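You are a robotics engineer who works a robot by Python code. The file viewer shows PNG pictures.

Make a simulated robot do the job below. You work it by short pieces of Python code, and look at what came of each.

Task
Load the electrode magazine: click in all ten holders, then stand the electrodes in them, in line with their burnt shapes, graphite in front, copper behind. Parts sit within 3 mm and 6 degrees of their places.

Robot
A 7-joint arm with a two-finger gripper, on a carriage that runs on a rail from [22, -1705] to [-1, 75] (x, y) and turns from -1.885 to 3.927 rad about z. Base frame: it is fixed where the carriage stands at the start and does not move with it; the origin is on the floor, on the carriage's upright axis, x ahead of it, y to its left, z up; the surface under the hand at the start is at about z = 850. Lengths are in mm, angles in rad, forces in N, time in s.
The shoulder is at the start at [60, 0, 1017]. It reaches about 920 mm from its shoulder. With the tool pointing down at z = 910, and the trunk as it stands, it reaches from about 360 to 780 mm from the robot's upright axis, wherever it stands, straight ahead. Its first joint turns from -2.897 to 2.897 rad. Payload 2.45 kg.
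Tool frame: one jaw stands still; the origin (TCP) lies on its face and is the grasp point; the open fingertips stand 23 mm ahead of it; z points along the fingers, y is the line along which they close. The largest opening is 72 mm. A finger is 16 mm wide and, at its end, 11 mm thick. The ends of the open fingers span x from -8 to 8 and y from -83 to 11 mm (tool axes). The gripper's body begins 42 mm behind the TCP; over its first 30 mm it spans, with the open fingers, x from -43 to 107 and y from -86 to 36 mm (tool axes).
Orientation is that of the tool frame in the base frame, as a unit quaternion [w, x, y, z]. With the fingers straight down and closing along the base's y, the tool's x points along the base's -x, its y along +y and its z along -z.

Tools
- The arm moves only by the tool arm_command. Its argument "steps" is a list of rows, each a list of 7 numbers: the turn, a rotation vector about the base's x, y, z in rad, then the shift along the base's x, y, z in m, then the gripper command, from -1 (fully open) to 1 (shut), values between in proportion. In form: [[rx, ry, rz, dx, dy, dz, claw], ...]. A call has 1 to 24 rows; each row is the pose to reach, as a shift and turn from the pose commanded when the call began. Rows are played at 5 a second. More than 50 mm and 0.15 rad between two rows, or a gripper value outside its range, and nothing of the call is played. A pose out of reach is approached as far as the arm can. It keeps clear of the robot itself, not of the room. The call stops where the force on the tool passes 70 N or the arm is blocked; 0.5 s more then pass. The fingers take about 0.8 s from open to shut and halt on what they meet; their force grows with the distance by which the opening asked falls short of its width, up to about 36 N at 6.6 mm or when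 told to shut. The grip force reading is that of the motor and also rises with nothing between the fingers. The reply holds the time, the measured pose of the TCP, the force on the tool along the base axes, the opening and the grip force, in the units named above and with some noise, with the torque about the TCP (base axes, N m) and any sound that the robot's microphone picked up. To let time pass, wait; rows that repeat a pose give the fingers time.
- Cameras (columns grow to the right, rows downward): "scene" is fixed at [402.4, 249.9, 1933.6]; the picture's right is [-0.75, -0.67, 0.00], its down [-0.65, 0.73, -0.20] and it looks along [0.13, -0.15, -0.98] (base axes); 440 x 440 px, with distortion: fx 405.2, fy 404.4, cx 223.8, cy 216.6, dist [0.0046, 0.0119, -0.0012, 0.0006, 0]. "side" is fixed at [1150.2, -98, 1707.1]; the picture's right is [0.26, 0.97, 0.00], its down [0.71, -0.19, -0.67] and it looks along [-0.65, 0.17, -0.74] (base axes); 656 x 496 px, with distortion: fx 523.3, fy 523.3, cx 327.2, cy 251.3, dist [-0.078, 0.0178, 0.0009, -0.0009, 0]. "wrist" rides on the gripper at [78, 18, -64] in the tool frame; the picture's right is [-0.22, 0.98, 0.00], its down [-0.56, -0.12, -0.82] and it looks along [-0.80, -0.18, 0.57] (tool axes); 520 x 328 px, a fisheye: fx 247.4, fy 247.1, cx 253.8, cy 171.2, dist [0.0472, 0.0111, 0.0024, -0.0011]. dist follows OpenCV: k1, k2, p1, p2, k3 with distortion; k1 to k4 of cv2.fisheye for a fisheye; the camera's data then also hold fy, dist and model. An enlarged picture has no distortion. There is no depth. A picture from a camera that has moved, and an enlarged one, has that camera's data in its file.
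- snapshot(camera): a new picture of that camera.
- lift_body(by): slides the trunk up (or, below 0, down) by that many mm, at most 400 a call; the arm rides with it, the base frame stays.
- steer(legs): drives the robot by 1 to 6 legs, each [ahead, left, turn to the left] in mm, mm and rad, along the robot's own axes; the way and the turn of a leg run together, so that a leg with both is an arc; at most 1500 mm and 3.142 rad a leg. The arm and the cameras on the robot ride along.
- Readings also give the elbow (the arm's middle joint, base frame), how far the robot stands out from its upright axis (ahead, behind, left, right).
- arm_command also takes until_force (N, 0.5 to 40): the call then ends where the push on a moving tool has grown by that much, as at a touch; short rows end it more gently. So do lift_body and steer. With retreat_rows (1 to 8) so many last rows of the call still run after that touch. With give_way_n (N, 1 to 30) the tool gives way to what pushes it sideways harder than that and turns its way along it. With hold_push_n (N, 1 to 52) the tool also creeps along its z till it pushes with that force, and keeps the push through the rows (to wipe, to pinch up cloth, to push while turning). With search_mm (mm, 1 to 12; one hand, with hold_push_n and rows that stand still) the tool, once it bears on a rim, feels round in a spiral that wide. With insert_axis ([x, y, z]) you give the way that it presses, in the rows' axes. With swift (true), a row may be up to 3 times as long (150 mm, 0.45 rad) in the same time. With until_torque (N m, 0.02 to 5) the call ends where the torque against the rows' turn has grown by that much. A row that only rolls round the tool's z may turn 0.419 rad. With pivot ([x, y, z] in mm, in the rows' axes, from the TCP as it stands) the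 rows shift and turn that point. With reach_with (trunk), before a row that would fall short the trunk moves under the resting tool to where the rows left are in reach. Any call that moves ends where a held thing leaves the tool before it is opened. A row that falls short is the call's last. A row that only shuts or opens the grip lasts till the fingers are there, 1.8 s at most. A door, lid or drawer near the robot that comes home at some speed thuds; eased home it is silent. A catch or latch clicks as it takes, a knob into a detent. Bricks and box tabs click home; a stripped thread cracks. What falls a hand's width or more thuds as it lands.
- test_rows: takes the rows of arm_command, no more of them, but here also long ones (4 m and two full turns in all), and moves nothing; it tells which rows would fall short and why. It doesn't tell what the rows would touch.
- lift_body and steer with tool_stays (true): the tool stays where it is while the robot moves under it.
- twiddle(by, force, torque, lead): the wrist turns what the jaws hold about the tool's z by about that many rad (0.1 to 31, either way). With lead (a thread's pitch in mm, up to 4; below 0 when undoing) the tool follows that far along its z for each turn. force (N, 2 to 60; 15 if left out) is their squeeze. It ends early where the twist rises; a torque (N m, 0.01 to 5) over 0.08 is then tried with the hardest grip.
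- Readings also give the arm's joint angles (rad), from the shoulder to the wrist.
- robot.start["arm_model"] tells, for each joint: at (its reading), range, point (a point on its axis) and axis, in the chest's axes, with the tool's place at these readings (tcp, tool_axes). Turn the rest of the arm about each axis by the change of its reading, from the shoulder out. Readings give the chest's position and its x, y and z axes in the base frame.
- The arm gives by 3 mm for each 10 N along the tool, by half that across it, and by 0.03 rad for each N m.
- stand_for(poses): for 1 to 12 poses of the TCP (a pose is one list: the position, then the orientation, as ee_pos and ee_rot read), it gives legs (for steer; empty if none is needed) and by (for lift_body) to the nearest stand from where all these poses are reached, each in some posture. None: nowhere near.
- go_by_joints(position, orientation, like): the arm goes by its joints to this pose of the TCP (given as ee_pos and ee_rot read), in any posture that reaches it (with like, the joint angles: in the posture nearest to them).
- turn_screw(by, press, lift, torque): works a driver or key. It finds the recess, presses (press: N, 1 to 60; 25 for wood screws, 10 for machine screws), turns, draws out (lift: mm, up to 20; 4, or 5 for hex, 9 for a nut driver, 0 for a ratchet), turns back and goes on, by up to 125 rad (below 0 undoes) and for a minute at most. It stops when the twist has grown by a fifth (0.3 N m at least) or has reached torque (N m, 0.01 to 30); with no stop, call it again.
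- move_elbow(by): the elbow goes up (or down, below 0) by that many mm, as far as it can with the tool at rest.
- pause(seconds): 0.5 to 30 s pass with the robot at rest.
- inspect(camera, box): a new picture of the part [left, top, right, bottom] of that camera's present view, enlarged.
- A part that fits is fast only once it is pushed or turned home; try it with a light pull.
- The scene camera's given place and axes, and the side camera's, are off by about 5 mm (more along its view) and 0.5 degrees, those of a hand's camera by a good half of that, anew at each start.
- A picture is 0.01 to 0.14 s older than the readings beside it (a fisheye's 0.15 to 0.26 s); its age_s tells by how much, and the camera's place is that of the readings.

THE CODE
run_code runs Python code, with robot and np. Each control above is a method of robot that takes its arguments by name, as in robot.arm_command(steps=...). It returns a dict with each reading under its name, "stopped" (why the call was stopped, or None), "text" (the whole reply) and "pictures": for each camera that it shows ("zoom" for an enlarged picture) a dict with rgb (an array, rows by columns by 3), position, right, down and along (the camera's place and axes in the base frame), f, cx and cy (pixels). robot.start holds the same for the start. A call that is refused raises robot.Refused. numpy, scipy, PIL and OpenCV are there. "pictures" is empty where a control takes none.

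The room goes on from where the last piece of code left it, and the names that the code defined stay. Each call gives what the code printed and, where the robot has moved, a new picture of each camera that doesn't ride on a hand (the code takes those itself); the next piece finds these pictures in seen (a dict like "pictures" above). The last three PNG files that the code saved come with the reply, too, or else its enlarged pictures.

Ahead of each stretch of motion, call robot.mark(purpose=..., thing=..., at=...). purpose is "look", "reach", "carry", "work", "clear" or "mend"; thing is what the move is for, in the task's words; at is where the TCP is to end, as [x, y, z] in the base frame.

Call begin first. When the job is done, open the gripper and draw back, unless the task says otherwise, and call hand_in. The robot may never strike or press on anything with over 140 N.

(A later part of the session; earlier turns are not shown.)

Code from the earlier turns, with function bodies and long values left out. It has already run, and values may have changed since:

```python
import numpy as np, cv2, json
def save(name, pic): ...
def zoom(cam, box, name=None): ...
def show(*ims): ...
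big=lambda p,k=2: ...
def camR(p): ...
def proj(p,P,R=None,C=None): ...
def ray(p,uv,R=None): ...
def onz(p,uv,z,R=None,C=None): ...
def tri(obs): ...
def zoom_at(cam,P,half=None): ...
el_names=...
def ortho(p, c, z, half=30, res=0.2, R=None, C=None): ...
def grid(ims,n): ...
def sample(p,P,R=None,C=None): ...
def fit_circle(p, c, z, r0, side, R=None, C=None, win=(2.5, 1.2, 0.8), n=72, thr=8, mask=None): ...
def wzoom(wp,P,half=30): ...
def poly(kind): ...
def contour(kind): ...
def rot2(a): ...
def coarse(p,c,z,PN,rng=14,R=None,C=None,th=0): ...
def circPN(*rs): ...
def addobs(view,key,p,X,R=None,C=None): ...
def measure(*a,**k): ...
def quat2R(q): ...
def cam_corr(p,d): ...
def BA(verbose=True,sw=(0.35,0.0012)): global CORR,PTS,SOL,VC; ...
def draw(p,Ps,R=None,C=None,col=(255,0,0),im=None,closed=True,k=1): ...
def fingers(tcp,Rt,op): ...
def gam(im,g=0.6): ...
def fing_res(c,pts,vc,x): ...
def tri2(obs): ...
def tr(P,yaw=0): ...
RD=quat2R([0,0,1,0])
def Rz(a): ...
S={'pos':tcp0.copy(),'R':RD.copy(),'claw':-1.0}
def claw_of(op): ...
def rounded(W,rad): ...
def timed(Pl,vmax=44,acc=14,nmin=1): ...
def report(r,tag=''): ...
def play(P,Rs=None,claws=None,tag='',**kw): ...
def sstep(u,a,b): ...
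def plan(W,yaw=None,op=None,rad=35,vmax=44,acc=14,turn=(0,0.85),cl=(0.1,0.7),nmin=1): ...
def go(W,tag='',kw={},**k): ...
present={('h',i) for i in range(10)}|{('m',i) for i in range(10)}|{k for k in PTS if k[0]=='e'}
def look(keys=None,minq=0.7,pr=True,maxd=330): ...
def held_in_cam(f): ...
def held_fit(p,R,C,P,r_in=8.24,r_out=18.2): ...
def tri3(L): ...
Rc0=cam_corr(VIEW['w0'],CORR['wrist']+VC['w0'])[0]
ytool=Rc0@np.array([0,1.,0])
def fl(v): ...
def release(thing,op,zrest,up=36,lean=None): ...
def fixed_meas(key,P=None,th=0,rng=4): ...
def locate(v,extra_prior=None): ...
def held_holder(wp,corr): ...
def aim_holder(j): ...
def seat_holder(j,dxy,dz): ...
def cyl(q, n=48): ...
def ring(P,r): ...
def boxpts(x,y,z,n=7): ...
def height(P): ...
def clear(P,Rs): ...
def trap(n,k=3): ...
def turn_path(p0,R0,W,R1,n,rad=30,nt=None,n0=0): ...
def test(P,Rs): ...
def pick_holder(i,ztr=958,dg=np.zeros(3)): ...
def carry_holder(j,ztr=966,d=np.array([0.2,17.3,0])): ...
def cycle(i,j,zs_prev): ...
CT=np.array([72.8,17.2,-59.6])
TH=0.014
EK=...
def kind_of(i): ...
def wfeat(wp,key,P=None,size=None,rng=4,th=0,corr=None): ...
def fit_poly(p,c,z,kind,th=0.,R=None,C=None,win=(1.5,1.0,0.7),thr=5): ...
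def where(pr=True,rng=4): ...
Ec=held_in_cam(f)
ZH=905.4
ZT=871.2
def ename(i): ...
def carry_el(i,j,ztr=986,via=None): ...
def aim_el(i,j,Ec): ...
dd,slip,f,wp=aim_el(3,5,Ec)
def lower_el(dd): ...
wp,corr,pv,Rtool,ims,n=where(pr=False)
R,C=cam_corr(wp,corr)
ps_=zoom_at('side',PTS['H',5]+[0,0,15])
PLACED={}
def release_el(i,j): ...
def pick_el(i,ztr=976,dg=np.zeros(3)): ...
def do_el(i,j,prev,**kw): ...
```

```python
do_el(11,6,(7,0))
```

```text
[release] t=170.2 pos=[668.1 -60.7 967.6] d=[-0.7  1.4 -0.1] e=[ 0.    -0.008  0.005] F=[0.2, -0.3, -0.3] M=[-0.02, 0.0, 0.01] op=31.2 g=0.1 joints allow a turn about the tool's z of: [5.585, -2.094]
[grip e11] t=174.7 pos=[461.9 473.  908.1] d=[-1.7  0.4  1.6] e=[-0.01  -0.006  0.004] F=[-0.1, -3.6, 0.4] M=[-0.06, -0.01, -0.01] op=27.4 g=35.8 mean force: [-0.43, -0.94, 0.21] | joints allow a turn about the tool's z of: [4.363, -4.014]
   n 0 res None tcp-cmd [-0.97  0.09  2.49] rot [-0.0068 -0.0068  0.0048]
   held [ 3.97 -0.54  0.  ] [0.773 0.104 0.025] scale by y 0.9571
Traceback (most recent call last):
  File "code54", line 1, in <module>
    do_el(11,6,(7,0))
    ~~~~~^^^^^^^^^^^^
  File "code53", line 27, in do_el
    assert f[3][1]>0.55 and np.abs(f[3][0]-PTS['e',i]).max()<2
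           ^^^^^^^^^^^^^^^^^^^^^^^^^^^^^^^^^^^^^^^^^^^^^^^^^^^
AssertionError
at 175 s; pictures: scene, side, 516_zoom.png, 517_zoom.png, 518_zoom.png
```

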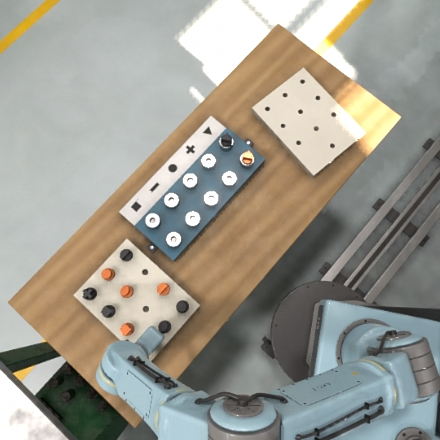

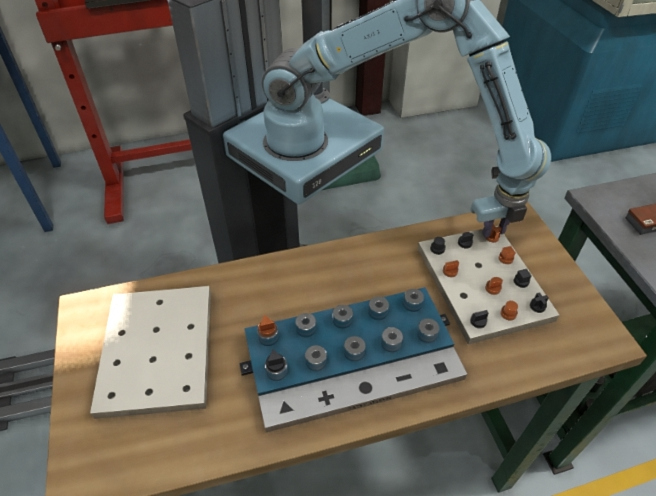

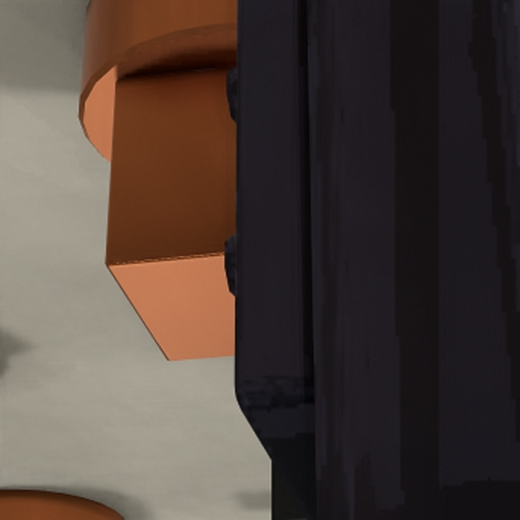

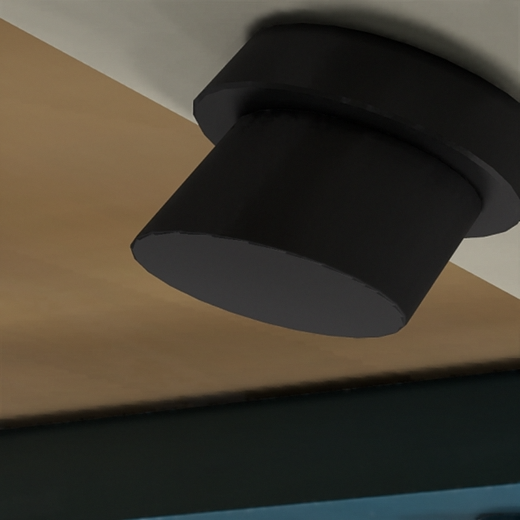

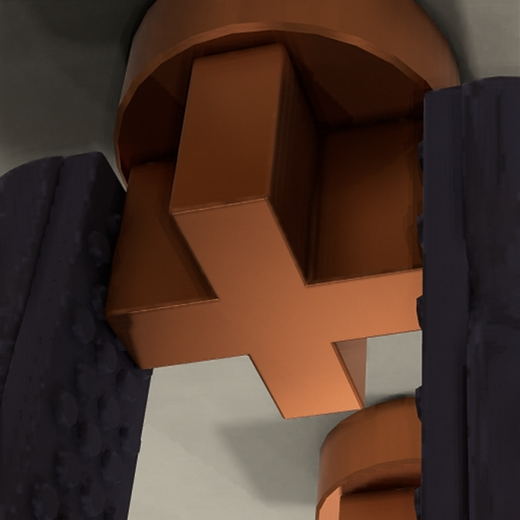

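```python
def held_el(i,wp,corr,n):
    k=EK[kind_of(i)]; R,C=cam_corr(wp,corr)
    E0=Rc0@(RD@(np.array([0,-k['hw']+0.8,7.3])-CT))
    f=wfeat(wp,('e',i),P=C+R.T@E0,corr=corr,rng=4); p,R,C,a=f
    v=R@(a[0]-C); sy=(-16.3-k['hw'])/(v@ytool); X=C+R.T@(v*sy)
    a2=fit_poly(p,X,X[2],kind_of(i),a[3],R,C); v=R@(a2[0]-C)
    sz=(PTS['e',i][2]-C[2])/(a2[0][2]-C[2])
    dn=Rc0@np.array([0,0,-1.]); scmd=(59.6+0.5+7.3)/(v@dn)
    sc=(1+sz)/2 if n>=3 else (2+scmd)/3
    print('   held: size offset',round(a2[2],3),'q',round(a2[3],2),'yaw',round(a2[1],3),'scale by z',round(sz,4),'by cmd',round(scmd,4),'in tool',(RD.T@(Rc0.T@(v*sc))+CT).round(2))
    return v*sc,a2,f
wp,corr,pv,Rtool,ims,n=where(pr=True)
Ec,a2,f=held_el(11,wp,corr,n)
S['down_c']=cam_corr(wp,corr)[0]@np.array([0,0,-1.])
def side_check(i,X):
    p=zoom_at('side',X); R,C=cam_corr(p,CORR['side']); a=measure(p,'e',i,X,R,C,rng=3,th=TH)
    return p,R,C,a
r=carry_el(11,6)
assert not r['stopped']
dd,slip,f,wp=aim_el(11,6,Ec)
X=f[3][0]
p,R,C,a=side_check(11,X); print(a)
show(cv2.resize(wp['rgb'],None,fx=2,fy=2,interpolation=cv2.INTER_CUBIC),draw(p,[ring(X-[0,0,18],16),ring(X-[0,0,28],16),ring(PTS['H',6],18.2)],R,C,k=2))
```

```text
('e', 5) [ 3.12 -2.91] [ 0.36 -0.51  0.  ]
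   ('e', 8) [ 4.22 -4.28] [ 0.61 -2.09  0.01]
   ('e', 9) [-1.66  4.2 ] [0.27 0.04 0.01]
   n 0 res None tcp-cmd [-0.97  0.09  2.49] rot [-0.0068 -0.0068  0.0048]
   held: size offset -0.187 q 0.77 yaw 0.029 scale by z 1.0441 by cmd 1.0117 in tool [ -1.68 -13.11   7.28]
[hover H6] t=179.0 pos=[598.4  13.7 967.8] d=[-0.7 -0.2 -1.9] e=[-0.004 -0.008  0.004] F=[-0.9, -0.5, -2.5] M=[0.01, 0.01, -0.03] op=27.4 g=36.3 joints allow a turn about the tool's z of: [5.236, -3.142]
   n 3 res 0.19 tcp-cmd [ 0.27 -0.7  -1.33] rot [-0.0046 -0.0087  0.0041]
   slip [0.08 0.16] q [ 0.864 -0.01   0.01 ] down [ 0.0019  0.0022 -1.    ] top-cmd [  2.25 -13.81  -8.54] corr [-2.23  0.66]
(array([601.1983969 ,   0.42548367, 961.16119421]), np.float64(0.6136363636363636), np.float64(-0.048952480423865914), np.float64(0.008963763339441017))
at 179 s; pictures: scene, side, a.png, b.png
```

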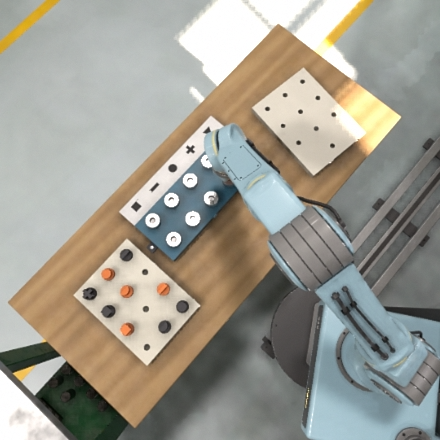

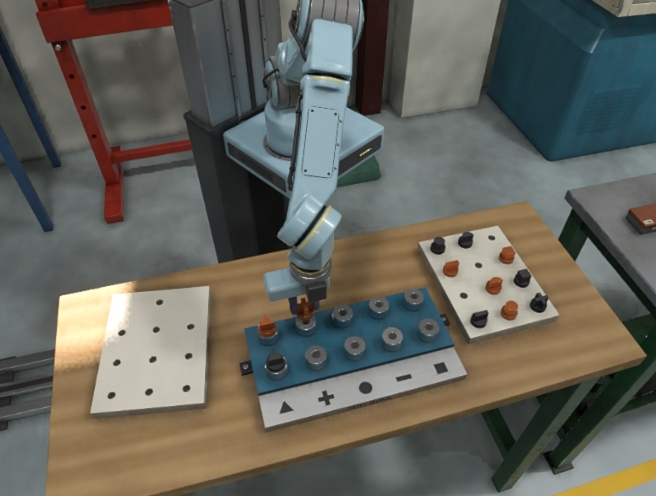

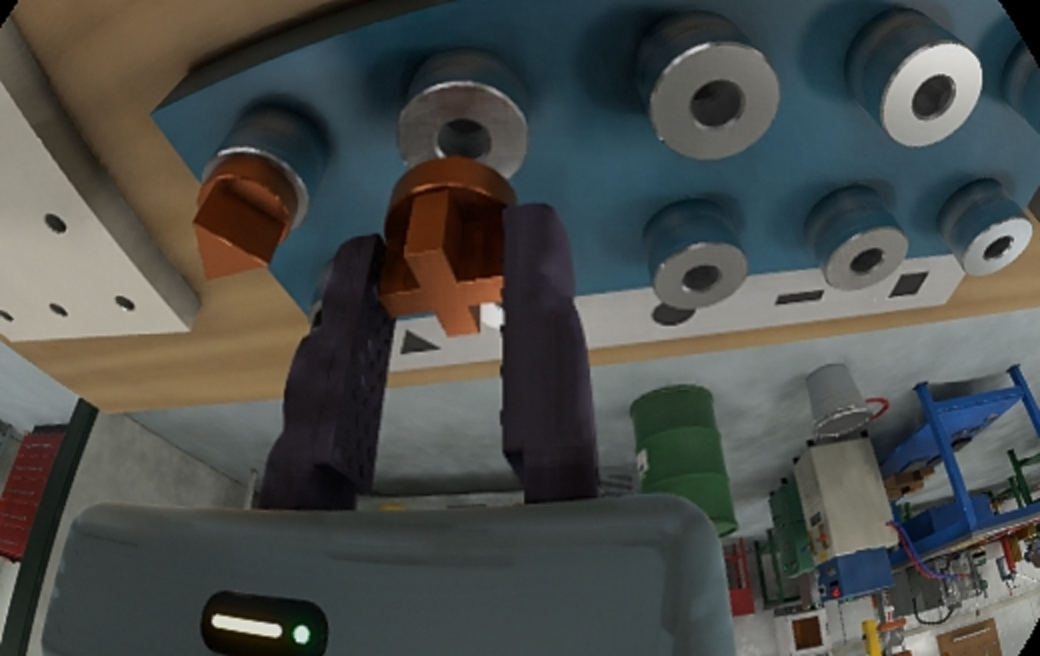

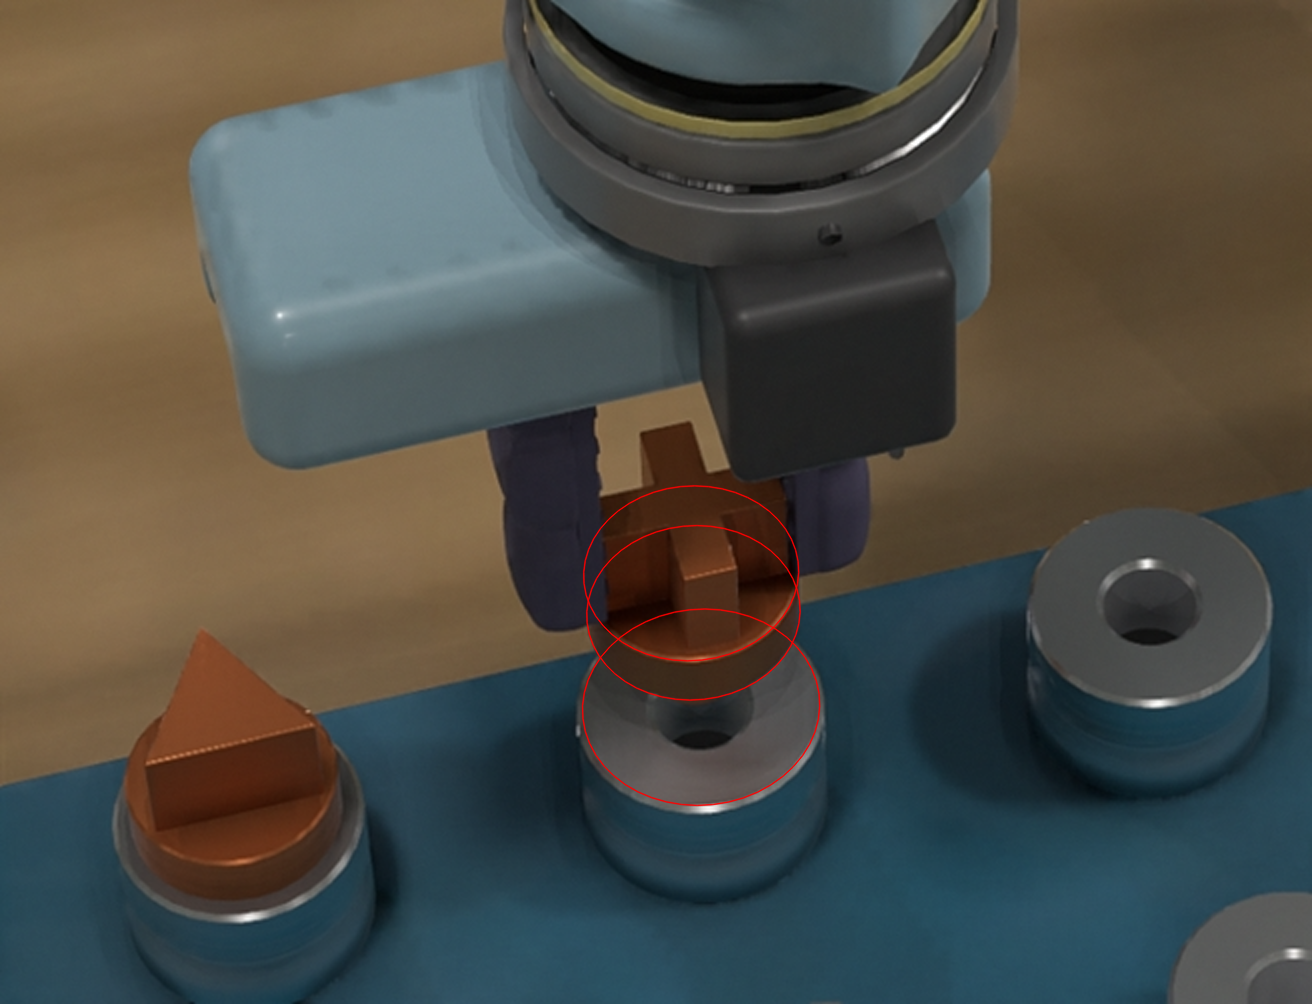

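```python
def finish_el(i,j,Ec,dd):
    r=lower_el(dd)
    wp,corr,pv,Rtool,ims,n=where(pr=False)
    R,C=cam_corr(wp,corr); e=C+R.T@Ec-PTS['H',j]-[0,0,28]; print('   top vs place',e.round(2))
    show(cv2.resize(wp['rgb'],None,fx=2,fy=2,interpolation=cv2.INTER_CUBIC),zoom_at('side',PTS['H',j]+[0,0,15]))
    assert not r['stopped'] and np.abs(e).max()<1.8
S['zseat']+=0.5
finish_el(11,6,Ec,dd*0.95)
def pick_el(i,ztr=976,dg=np.zeros(3)):
    k=EK[kind_of(i)]; yw=k['yaw']+TH; yk=(Rz(yw)@RD)[:,1]; s=S['pos']
    g=PTS['e',i]+yk*(k['hw']-0.7)+[0.5,0.1,0]+dg; g[2]=906.5
    robot.mark(purpose='reach',thing=ename(i),at=fl(g))
    a=g+yk*4.5
    P,Rs,cl=plan([[s[0],s[1],ztr],[a[0],a[1],ztr],g+yk*4.2+[0,0,12],g+yk*2.4+[0,0,2],g],yaw=yw,turn=(0.1,0.7),op=k['w']+10,rad=[(8,25),(70,40),5,2],vmax=47,acc=15)
    P+=[g,g]; Rs+=[Rs[-1]]*2; cl+=[cl[-1],1]
    assert len(P)<=24,len(P)
    r=play(P,Rs,cl,'grip e%d'%i); present.discard(('e',i))
    assert not r['stopped'] and abs(r['opening']-k['w'])<2.5
    wp,corr,pv,Rtool,ims,n=where(pr=False)
    S['down_c']=cam_corr(wp,corr)[0]@np.array([0,0,-1.])
    return held_el(i,wp,corr,n)
def do_el(i,j,prev,**kw):
    global Ec,dd
    release_el(*prev)
    Ec,a2,f=pick_el(i)
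    assert a2[3]>0.5
    r=carry_el(i,j,**kw)
    assert not r['stopped'] and abs(r['opening']-EK[kind_of(i)]['w'])<2.5
    dd,slip,f,wp=aim_el(i,j,Ec)
    p,R,C,a=side_check(i,f[3][0])
    if a is not None: print('   side camera: off by',(a[0]-f[3][0])[:2].round(2),np.round(a[1:],2))
    assert np.abs(dd).max()<3.5 and np.abs(slip).max()<1
    finish_el(i,j,Ec,dd*0.95)
do_el(2,1,(11,6))
```

```text
[lower] t=180.7 pos=[596.3  15.  941.3] d=[-0.7  0.5  1.1] e=[-0.004 -0.01   0.006] F=[1.0, 0.0, -0.9] M=[0.03, -0.06, 0.03] op=27.4 g=36.0 joints allow a turn about the tool's z of: [5.236, -3.142]
   n 4 res 0.24 tcp-cmd [0.3  0.   0.93] rot [-0.0049 -0.0105  0.0057]
   top vs place [0.02 0.42 0.55]
[release] t=182.3 pos=[596.3  18.3 968.4] d=[-0.6 -0.2  0.2] e=[-0.004 -0.01   0.004] F=[-0.1, -0.7, 1.1] M=[0.01, 0.02, 0.03] op=36.4 g=0.0 joints allow a turn about the tool's z of: [5.236, -3.142]
[grip e2] t=186.3 pos=[660.4 474.6 907.4] d=[-2.2 -0.6  0.9] e=[-0.006 -0.004  0.006] F=[0.1, -2.7, 0.2] M=[-0.1, 0.03, 0.01] op=26.9 g=35.6 mean force: [-0.37, -1.01, 0.07] | joints allow a turn about the tool's z of: [3.316, -3.142]
   n 2 res 0.02 tcp-cmd [-1.14  0.66 -0.94] rot [-0.0045 -0.0035  0.0067]
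   held: size offset 0.107 q 0.68 yaw 0.028 scale by z 0.9917 by cmd 1.0119 in tool [ -1.44 -13.13   7.27]
[hover H1] t=190.3 pos=[673.1  15.9 970.2] d=[-0.2  1.   0.5] e=[-0.002 -0.004  0.006] F=[0.1, 0.1, -0.3] M=[0.01, 0.0, -0.01] op=26.9 g=35.4 joints allow a turn about the tool's z of: [5.061, -2.793]
   n 2 res 0.05 tcp-cmd [-0.29 -1.58 -0.22] rot [-0.0025 -0.0038  0.0087]
   slip [0.01 0.22] q [0.705 0.189 0.028] down [ 0.0003  0.002  -1.    ] top-cmd [  1.47 -14.69  -7.45] corr [-1.31  1.49]
   side camera: off by [-0.59  1.62] [ 0.47 -0.04  0.02]
[lower] t=192.1 pos=[671.3  15.7 941. ] d=[-0.8 -0.6  1.3] e=[-0.006 -0.008  0.004] F=[2.3, -1.1, 3.5] M=[-0.07, -0.01, -0.01] op=26.9 g=35.3 joints allow a turn about the tool's z of: [5.061, -2.967]
   n 2 res 0.09 tcp-cmd [-0.25 -1.32  0.83] rot [-0.0056 -0.0081  0.0076]
   top vs place [ 0.1  -0.14 -0.04]
at 192 s; pictures: scene, side, a.png, b.png
```

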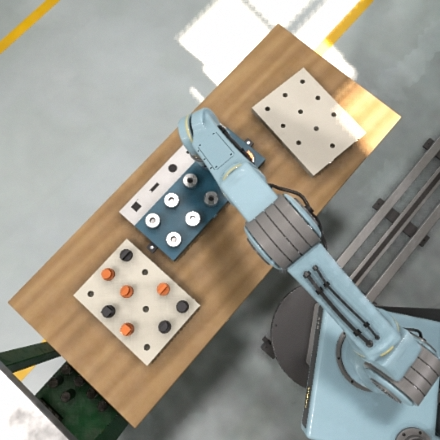

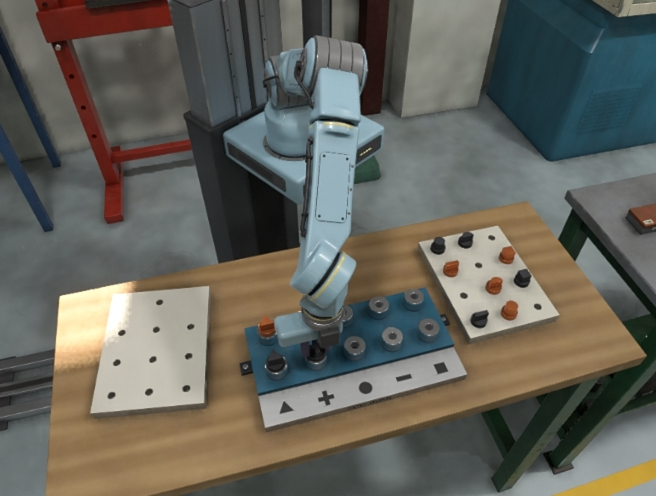

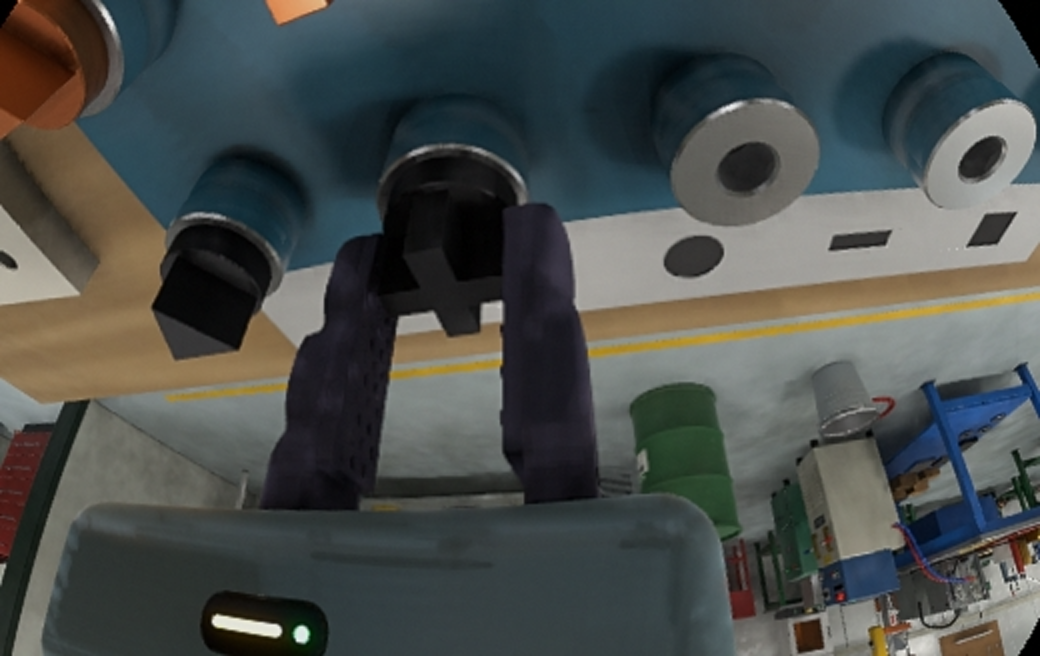

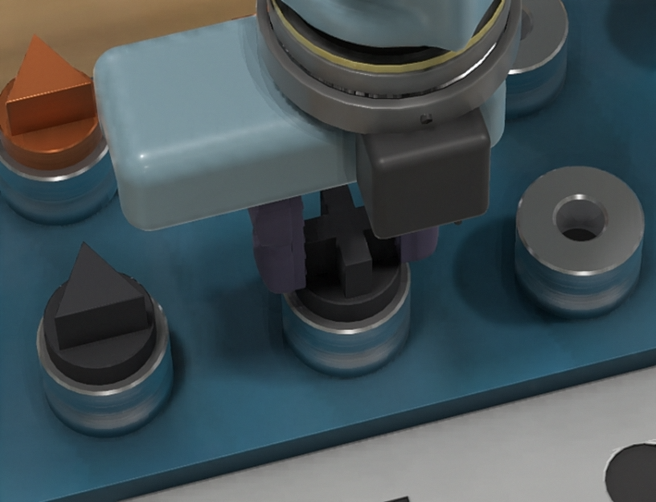

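```python
PE0={k:v.copy() for k,v in PTS.items() if k[0]=='e'}
def survey(js=None):
    for j,i in sorted(PLACED.items()):
        if js is None and ('e',i) in present: continue
        P=PTS['H',j]+[0,0,28]
        o=fixed_meas(('e',i),P,th=TH,rng=3)
        if o is None: print('   survey',j,'none'); continue
        X,q=o; good=min(q[0][0],q[1][0])>0.6
        print('   survey',j,el_names[i],(X-P).round(2),'q',q[0][0],q[1][0],'yaw off deg',np.degrees([q[0][2]-TH,q[1][2]-TH]).round(1))
        if good: PTS['e',i]=np.r_[X[:2],P[2]]; present.add(('e',i))
def do_el(i,j,prev,**kw):
    global Ec,dd
    release_el(*prev)
    Ec,a2,f=pick_el(i,dg=np.array([0.6,-0.1,0]))
    survey()
    assert a2[3]>0.5
    r=carry_el(i,j,**kw)
    assert not r['stopped'] and abs(r['opening']-EK[kind_of(i)]['w'])<2.5
    dd,slip,f,wp=aim_el(i,j,Ec)
    p,R,C,a=side_check(i,f[3][0])
    if a is not None: print('   side camera: off by',(a[0]-f[3][0])[:2].round(2),np.round(a[1:],2))
    assert np.abs(dd).max()<3.5 and np.abs(slip).max()<1
    finish_el(i,j,Ec,dd*0.95)
do_el(9,2,(2,1))
```

```text
[release] t=194.1 pos=[670.9  20.6 968.5] d=[-1.1  0.3  0.8] e=[-0.006 -0.008  0.006] F=[-1.2, 0.4, -0.6] M=[0.02, 0.03, 0.03] op=36.6 g=0.1 joints allow a turn about the tool's z of: [5.061, -2.793]
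[grip e9] t=197.8 pos=[464.3 338.5 906. ] d=[-2.2  0.7 -0.5] e=[-0.006 -0.008  0.004] F=[0.3, -3.3, 0.0] M=[-0.04, -0.01, -0.01] op=22.1 g=35.8 mean force: [-0.01, -0.91, 0.03] | joints allow a turn about the tool's z of: [4.712, -4.189]
   n 1 res 0.0 tcp-cmd [-2.92 -0.09 -0.67] rot [-0.0056 -0.0071  0.0047]
   held: size offset 0.072 q 0.67 yaw 0.014 scale by z 1.0007 by cmd 1.0166 in tool [ -2.33 -11.     7.07]
   survey 0 g_tri [ 0.15 -0.33 -0.54] q 0.899 0.899 yaw off deg [0.7 0.2]
   survey 1 g_cross [-0.35  0.31 -0.17] q 0.989 1.0 yaw off deg [0.4 0.2]
   survey 5 c_tri [-0.43 -0.12 -0.12] q 0.957 0.942 yaw off deg [0.2 0.2]
   survey 6 c_cross [-0.41 -0.12  0.21] q 0.977 0.795 yaw off deg [0.1 0.2]
[hover H2] t=201.1 pos=[671.6  85.6 969.1] d=[-0.8  0.7 -0.6] e=[-0.002 -0.006  0.004] F=[0.4, 0.0, -0.6] M=[-0.01, 0.02, 0.02] op=22.1 g=36.5 joints allow a turn about the tool's z of: [4.887, -2.967]
   n 5 res 0.21 tcp-cmd [-0.65 -0.47  0.2 ] rot [-0.0022 -0.0078  0.0038]
   slip [-0.08  0.08] q [0.708 0.158 0.014] down [ 0.0007  0.0034 -1.    ] top-cmd [  1.93 -11.45  -6.82] corr [-1.73  0.49]
   side camera: off by [-0.75  0.87] [ 0.54 -0.13  0.01]
[lower] t=202.8 pos=[671.4  85.4 941. ] d=[0.7 0.  1.3] e=[-0.006 -0.012  0.006] F=[1.7, -2.0, 1.8] M=[-0.09, -0.11, 0.02] op=22.1 g=36.1 joints allow a turn about the tool's z of: [4.887, -2.967]
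   n 4 res 0.2 tcp-cmd [ 0.24 -0.01  1.07] rot [-0.0058 -0.0113  0.0048]
   top vs place [1.06 0.2  0.41]
at 203 s; pictures: scene, side, a.png, b.png
```

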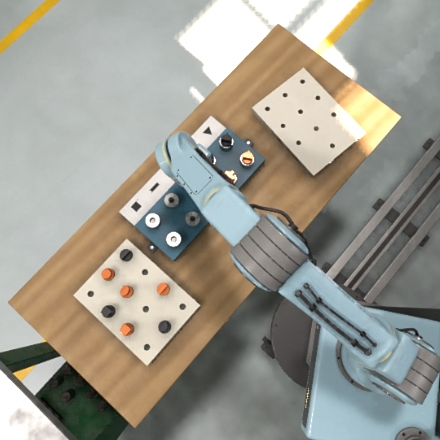

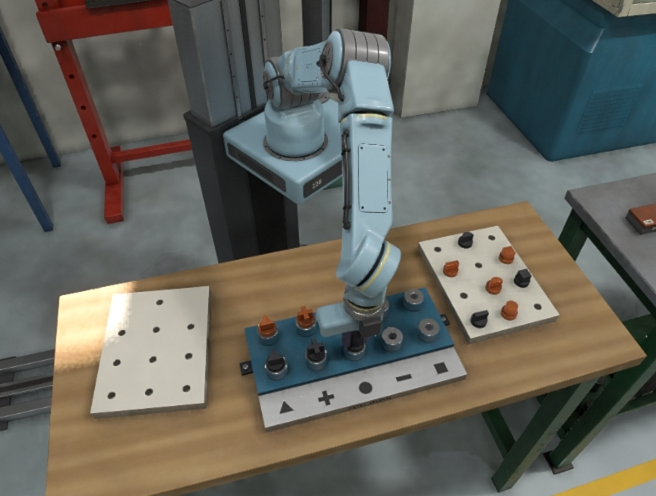

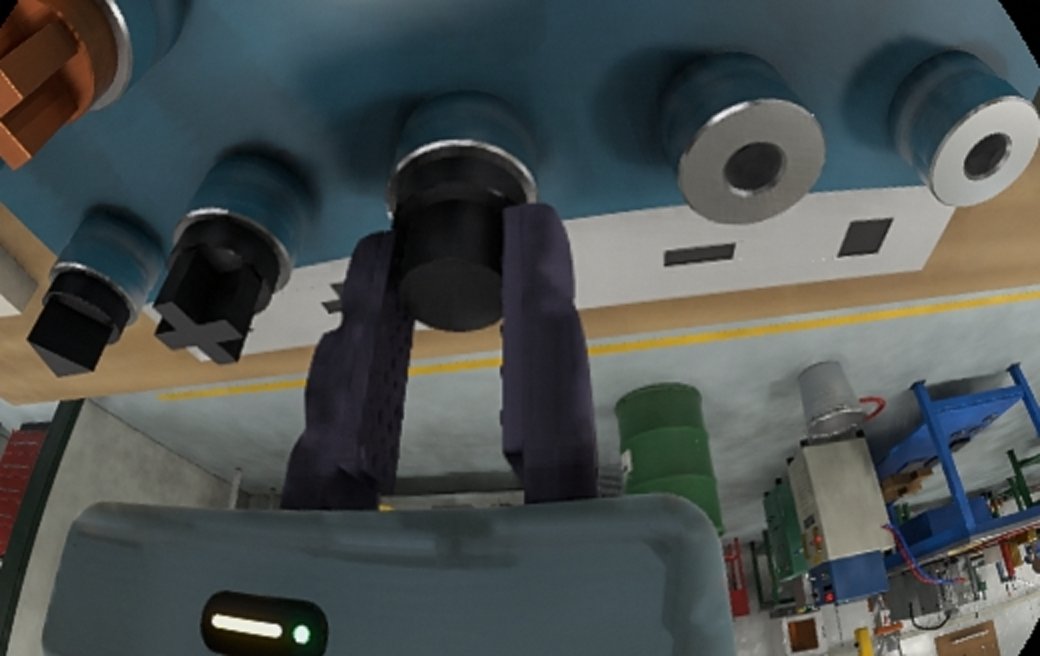

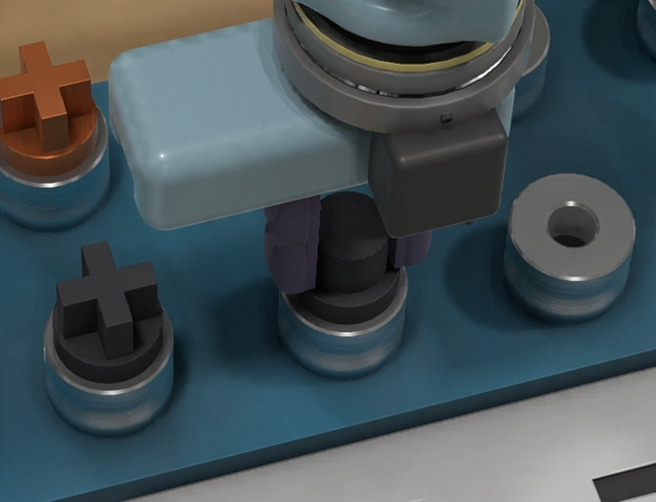

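```python
def held_el(i,wp,corr,n):
    k=EK[kind_of(i)]; R,C=cam_corr(wp,corr)
    E0=Rc0@(RD@(np.array([0,-k['hw']+0.8,7.3])-CT))
    f=wfeat(wp,('e',i),P=C+R.T@E0,corr=corr,rng=4); p,R,C,a=f
    v=R@(a[0]-C); sy=(-16.1-k['hw'])/(v@ytool); X=C+R.T@(v*sy)
    a2=fit_poly(p,X,X[2],kind_of(i),a[3],R,C); v=R@(a2[0]-C)
    sz=(PTS['e',i][2]-C[2])/(a2[0][2]-C[2])
    dn=Rc0@np.array([0,0,-1.]); scmd=(59.6+7.0)/(v@dn)
    sc=(1+sz+scmd)/3 if n>=2 else (1+scmd)/2
    print('   held: size offset',round(a2[2],3),'q',round(a2[3],2),'yaw',round(a2[1],3),'scale by z',round(sz,4),'by cmd',round(scmd,4),'in tool',(RD.T@(Rc0.T@(v*sc))+CT).round(2))
    return v*sc,a2,f
do_el(1,7,(9,2))
do_el(0,3,(1,7))
```

```text
[release] t=204.5 pos=[668.6  89.3 967.3] d=[-2.1 -0.1 -0.4] e=[ 0.002 -0.006  0.006] F=[0.4, -0.4, -0.2] M=[-0.02, -0.02, -0.02] op=32.2 g=0.0 joints allow a turn about the tool's z of: [4.887, -2.967]
[grip e1] t=208.1 pos=[663.4 408.  906.8] d=[-0.6  1.2  0.3] e=[-0.004 -0.002  0.002] F=[-0.9, -3.5, 0.1] M=[-0.06, 0.05, 0.04] op=22.9 g=36.0 mean force: [-0.08, -0.97, 0.12] | joints allow a turn about the tool's z of: [3.665, -3.316]
   n 1 res 0.01 tcp-cmd [-1.38  0.98 -1.78] rot [-0.0037 -0.0009  0.0043]
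   held: size offset -0.257 q 0.71 yaw 0.014 scale by z 1.0072 by cmd 1.0289 in tool [ -0.71 -11.05   6.06]
   survey 2 g_round [-0.19  0.26 -0.16] q 0.875 0.917 yaw off deg [0. 0.]
[hover H7] t=211.4 pos=[598.   83.3 971.1] d=[-0.1 -0.6  1.4] e=[-0.002 -0.004  0.004] F=[-0.2, 0.1, -1.8] M=[0.03, 0.01, 0.0] op=22.9 g=35.5 joints allow a turn about the tool's z of: [5.236, -3.316]
   n 5 res 0.16 tcp-cmd [-0.62 -0.07 -0.26] rot [-0.0015 -0.0017  0.0028]
   slip [0.03 0.13] q [0.729 0.016 0.014] down [ 0.0008  0.0022 -1.    ] top-cmd [  0.29 -11.12  -6.31] corr [-0.2   0.15]
   side camera: off by [-0.38  0.05] [ 0.56 -0.08  0.01]
[lower] t=213.3 pos=[597.1  84.5 942.3] d=[-0.8  0.4  2.6] e=[-0.002 -0.006  0.004] F=[0.8, 2.0, -0.2] M=[0.04, -0.07, 0.0] op=22.9 g=35.8 joints allow a turn about the tool's z of: [5.236, -3.316]
   n 6 res 0.18 tcp-cmd [-0.69  0.2  -0.58] rot [-0.0021 -0.0057  0.0022]
   top vs place [-0.1   0.04 -0.3 ]
[release] t=214.9 pos=[596.7  89.9 968.5] d=[-1.2  1.8  0.8] e=[ 0.    -0.006  0.002] F=[0.2, -0.1, 0.2] M=[-0.01, -0.02, 0.0] op=32.1 g=0.0 joints allow a turn about the tool's z of: [5.236, -3.316]
[grip e0] t=218.2 pos=[665.8 343.  906.4] d=[ 0.8  0.2 -0.1] e=[-0.006 -0.004  0.002] F=[0.3, 0.1, 0.3] M=[-0.01, -0.04, 0.0] op=27.0 g=36.0 mean force: [0.05, 0.13, -0.14] | joints allow a turn about the tool's z of: [4.363, -3.316]
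   n 1 res 0.01 tcp-cmd [-0.54  0.34 -2.09] rot [-0.0024 -0.0032  0.0073]
   held: size offset -0.062 q 0.85 yaw 0.021 scale by z 1.0016 by cmd 1.0283 in tool [ -0.28 -10.75   6.08]
   survey 7 c_round [-0.63 -0.18  0.17] q 0.896 0.896 yaw off deg [0. 0.]
[hover H3] t=220.6 pos=[670.7 159.9 970.5] d=[-0.6  0.6  0.8] e=[-0.004 -0.006  0.004] F=[-0.1, 0.5, -0.5] M=[0.03, 0.02, -0.03] op=27.0 g=35.4 joints allow a turn about the tool's z of: [4.887, -3.142]
   n 4 res 0.04 tcp-cmd [0.3  2.71 0.62] rot [-0.0018 -0.0061  0.0059]
   slip [ 0.1  -1.13] q [0.864 0.021 0.018] down [ 0.0029  0.0007 -1.    ] top-cmd [ 0.83 -8.04 -5.44] corr [-0.86 -3.76]
   side camera: off by [-0.73  1.82] [ 0.47 -0.35  0.02]
Traceback (most recent call last):
  File "code58", line 14, in <module>
    do_el(0,3,(1,7))
    ~~~~~^^^^^^^^^^^
  File "code57", line 23, in do_el
    assert np.abs(dd).max()<3.5 and np.abs(slip).max()<1
           ^^^^^^^^^^^^^^^^^^^^^^^^^^^^^^^^^^^^^^^^^^^^^
AssertionError
at 221 s; pictures: scene, side, a.png, b.png
```

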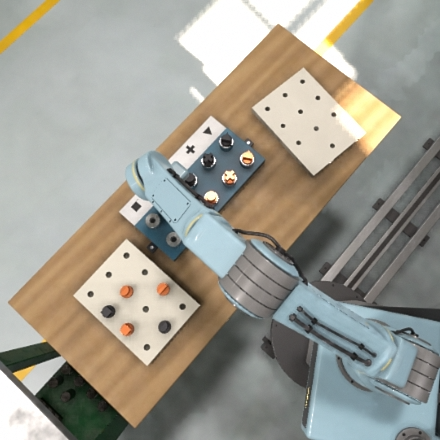

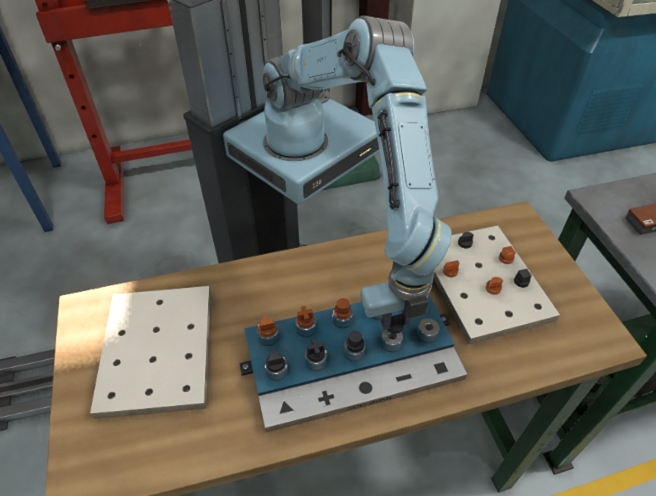

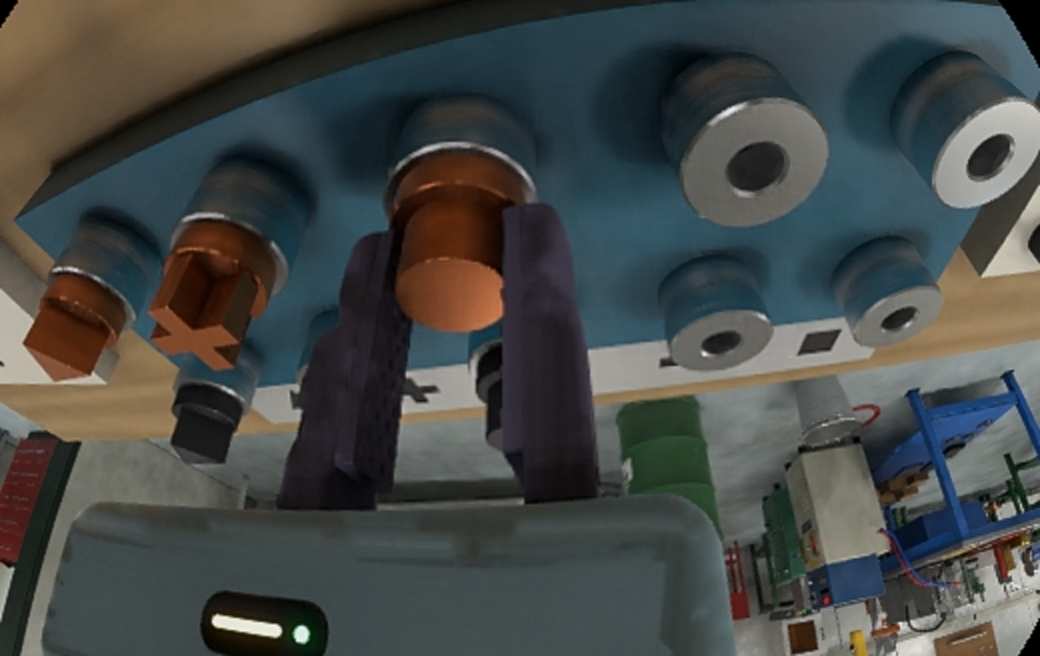

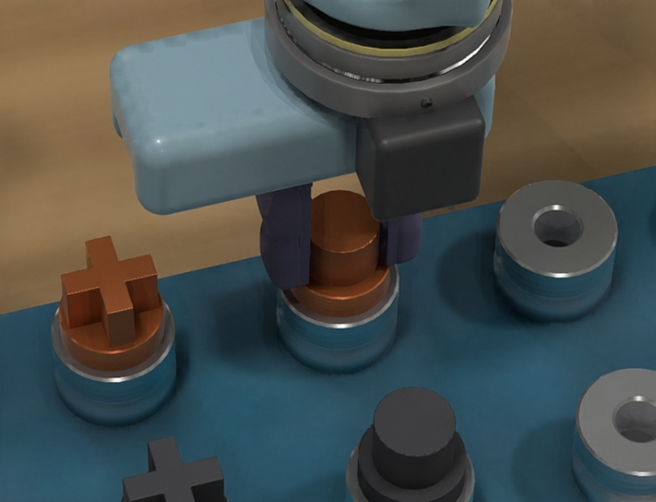

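```python
wp,corr,pv,Rtool,ims,n=where(pr=True)
R,C=cam_corr(wp,corr)
E=pv+Rtool@np.array([-0.5,-13.1,6.5]); print(E,PTS['H',3])
uv=proj(wp,E-[0,0,25],R,C)[0]
pw_=zoom('wrist',[int(uv[0]-70),int(max(0,uv[1]-80)),int(uv[0]+70),int(uv[1]+60)]); ps_=zoom_at('side',E-[0,0,25])
def emodel(E,kind,th=TH): 
    V=poly(kind)@rot2(th).T+E[:2]
    return [np.c_[V,np.full(len(V),E[2])],ring(E-[0,0,18.6],16),ring(E-[0,0,27.6],16)]
M=emodel(E,'bar')+[ring(PTS['H',3],18.2),ring(PTS['H',3],8.25)]
Rs_,Cs_=cam_corr(ps_,CORR['side']); u=(proj(ps_,E-[0,0,25],Rs_,Cs_)[0]*3).astype(int)
show(gam(draw(pw_,M,*cam_corr(pw_,corr),k=2),0.55),gam(draw(ps_,M,Rs_,Cs_,k=3),0.55)[u[1]-350:u[1]+350,u[0]-350:u[0]+350])
```

```text
('H', 3) [ 0.07 -2.24] [0.64 8.28]
   ('H', 4) [-0.48 -2.36] [0.97 8.3 ]
   ('e', 1) [-0.17 -1.74] [0.85 0.05 0.01]
   ('e', 2) [-0.31 -1.62] [0.98 0.22 0.02]
   ('e', 9) [-0.46 -1.79] [0.92 0.01 0.01]
   n 4 res 0.04 tcp-cmd [0.29 2.71 0.61] rot [-0.0018 -0.0061  0.0059]
[672.42045188 148.90549345 963.84260678] [671.50826177 146.39977675 905.38827934]
at 221 s; pictures: a.png, b.png
```

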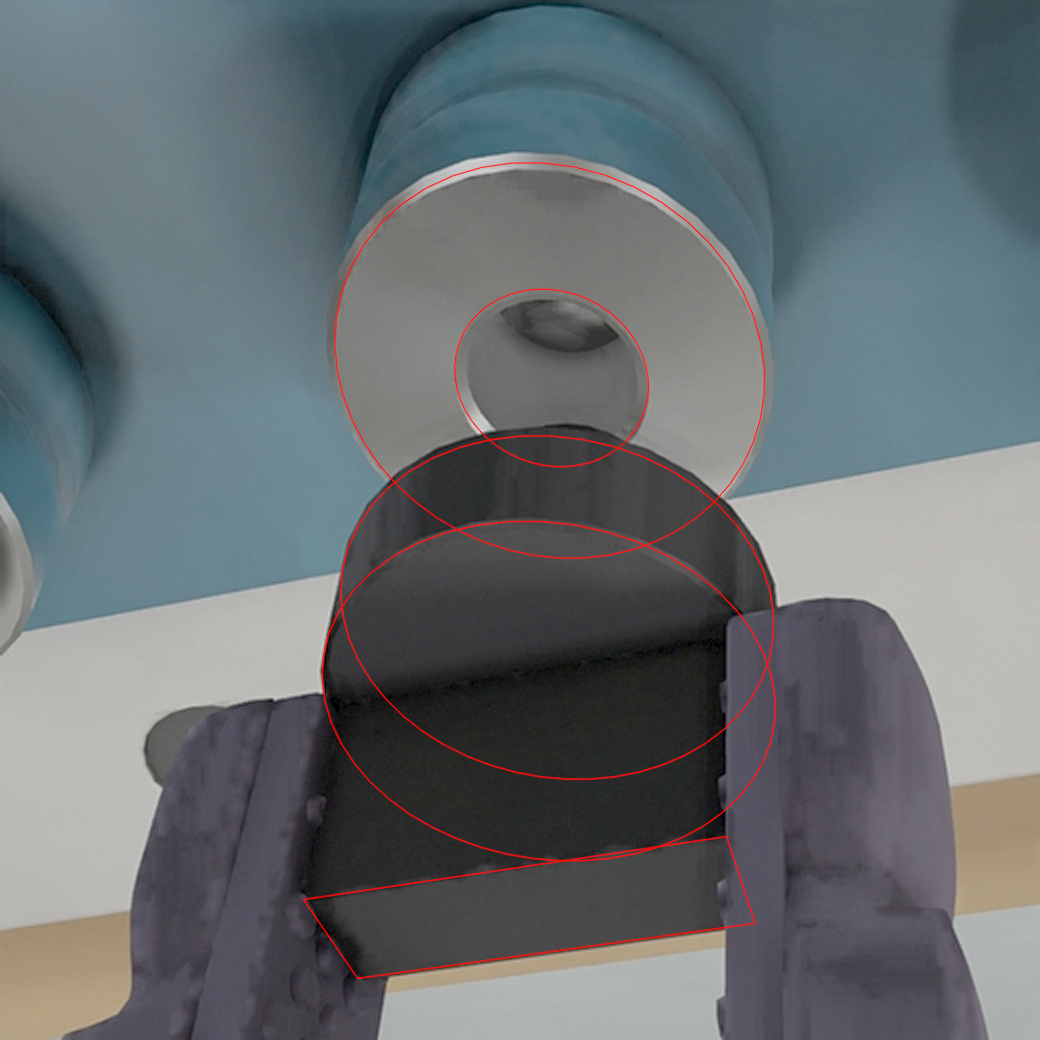

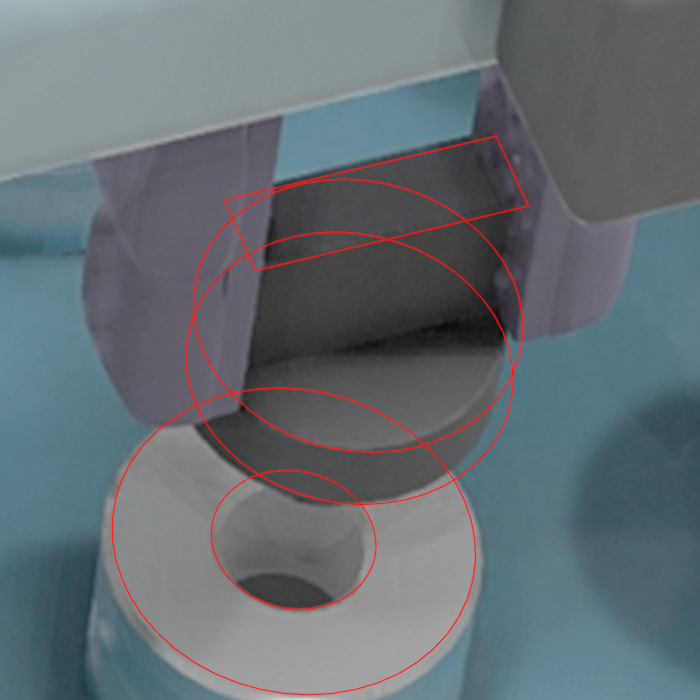

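```python
def tool2cam(Et): return Rc0@(RD@(np.array(Et)-CT))
Ec=tool2cam([-0.5,-13.1,6.5])
finish_el(0,3,Ec,np.array([-0.6,-0.3]))
```

```text
[lower] t=222.4 pos=[670.5 159.9 940.2] d=[-0.2  0.9  0.5] e=[-0.004 -0.01   0.004] F=[2.8, -0.3, 1.5] M=[-0.05, -0.14, 0.06] op=27.0 g=35.5 joints allow a turn about the tool's z of: [4.712, -3.142]
   n 3 res 0.05 tcp-cmd [0.29 0.25 0.52] rot [-0.0031 -0.0094  0.0057]
   top vs place [ 0.33 -0.25  0.38]
at 222 s; pictures: scene, side, a.png, b.png
```

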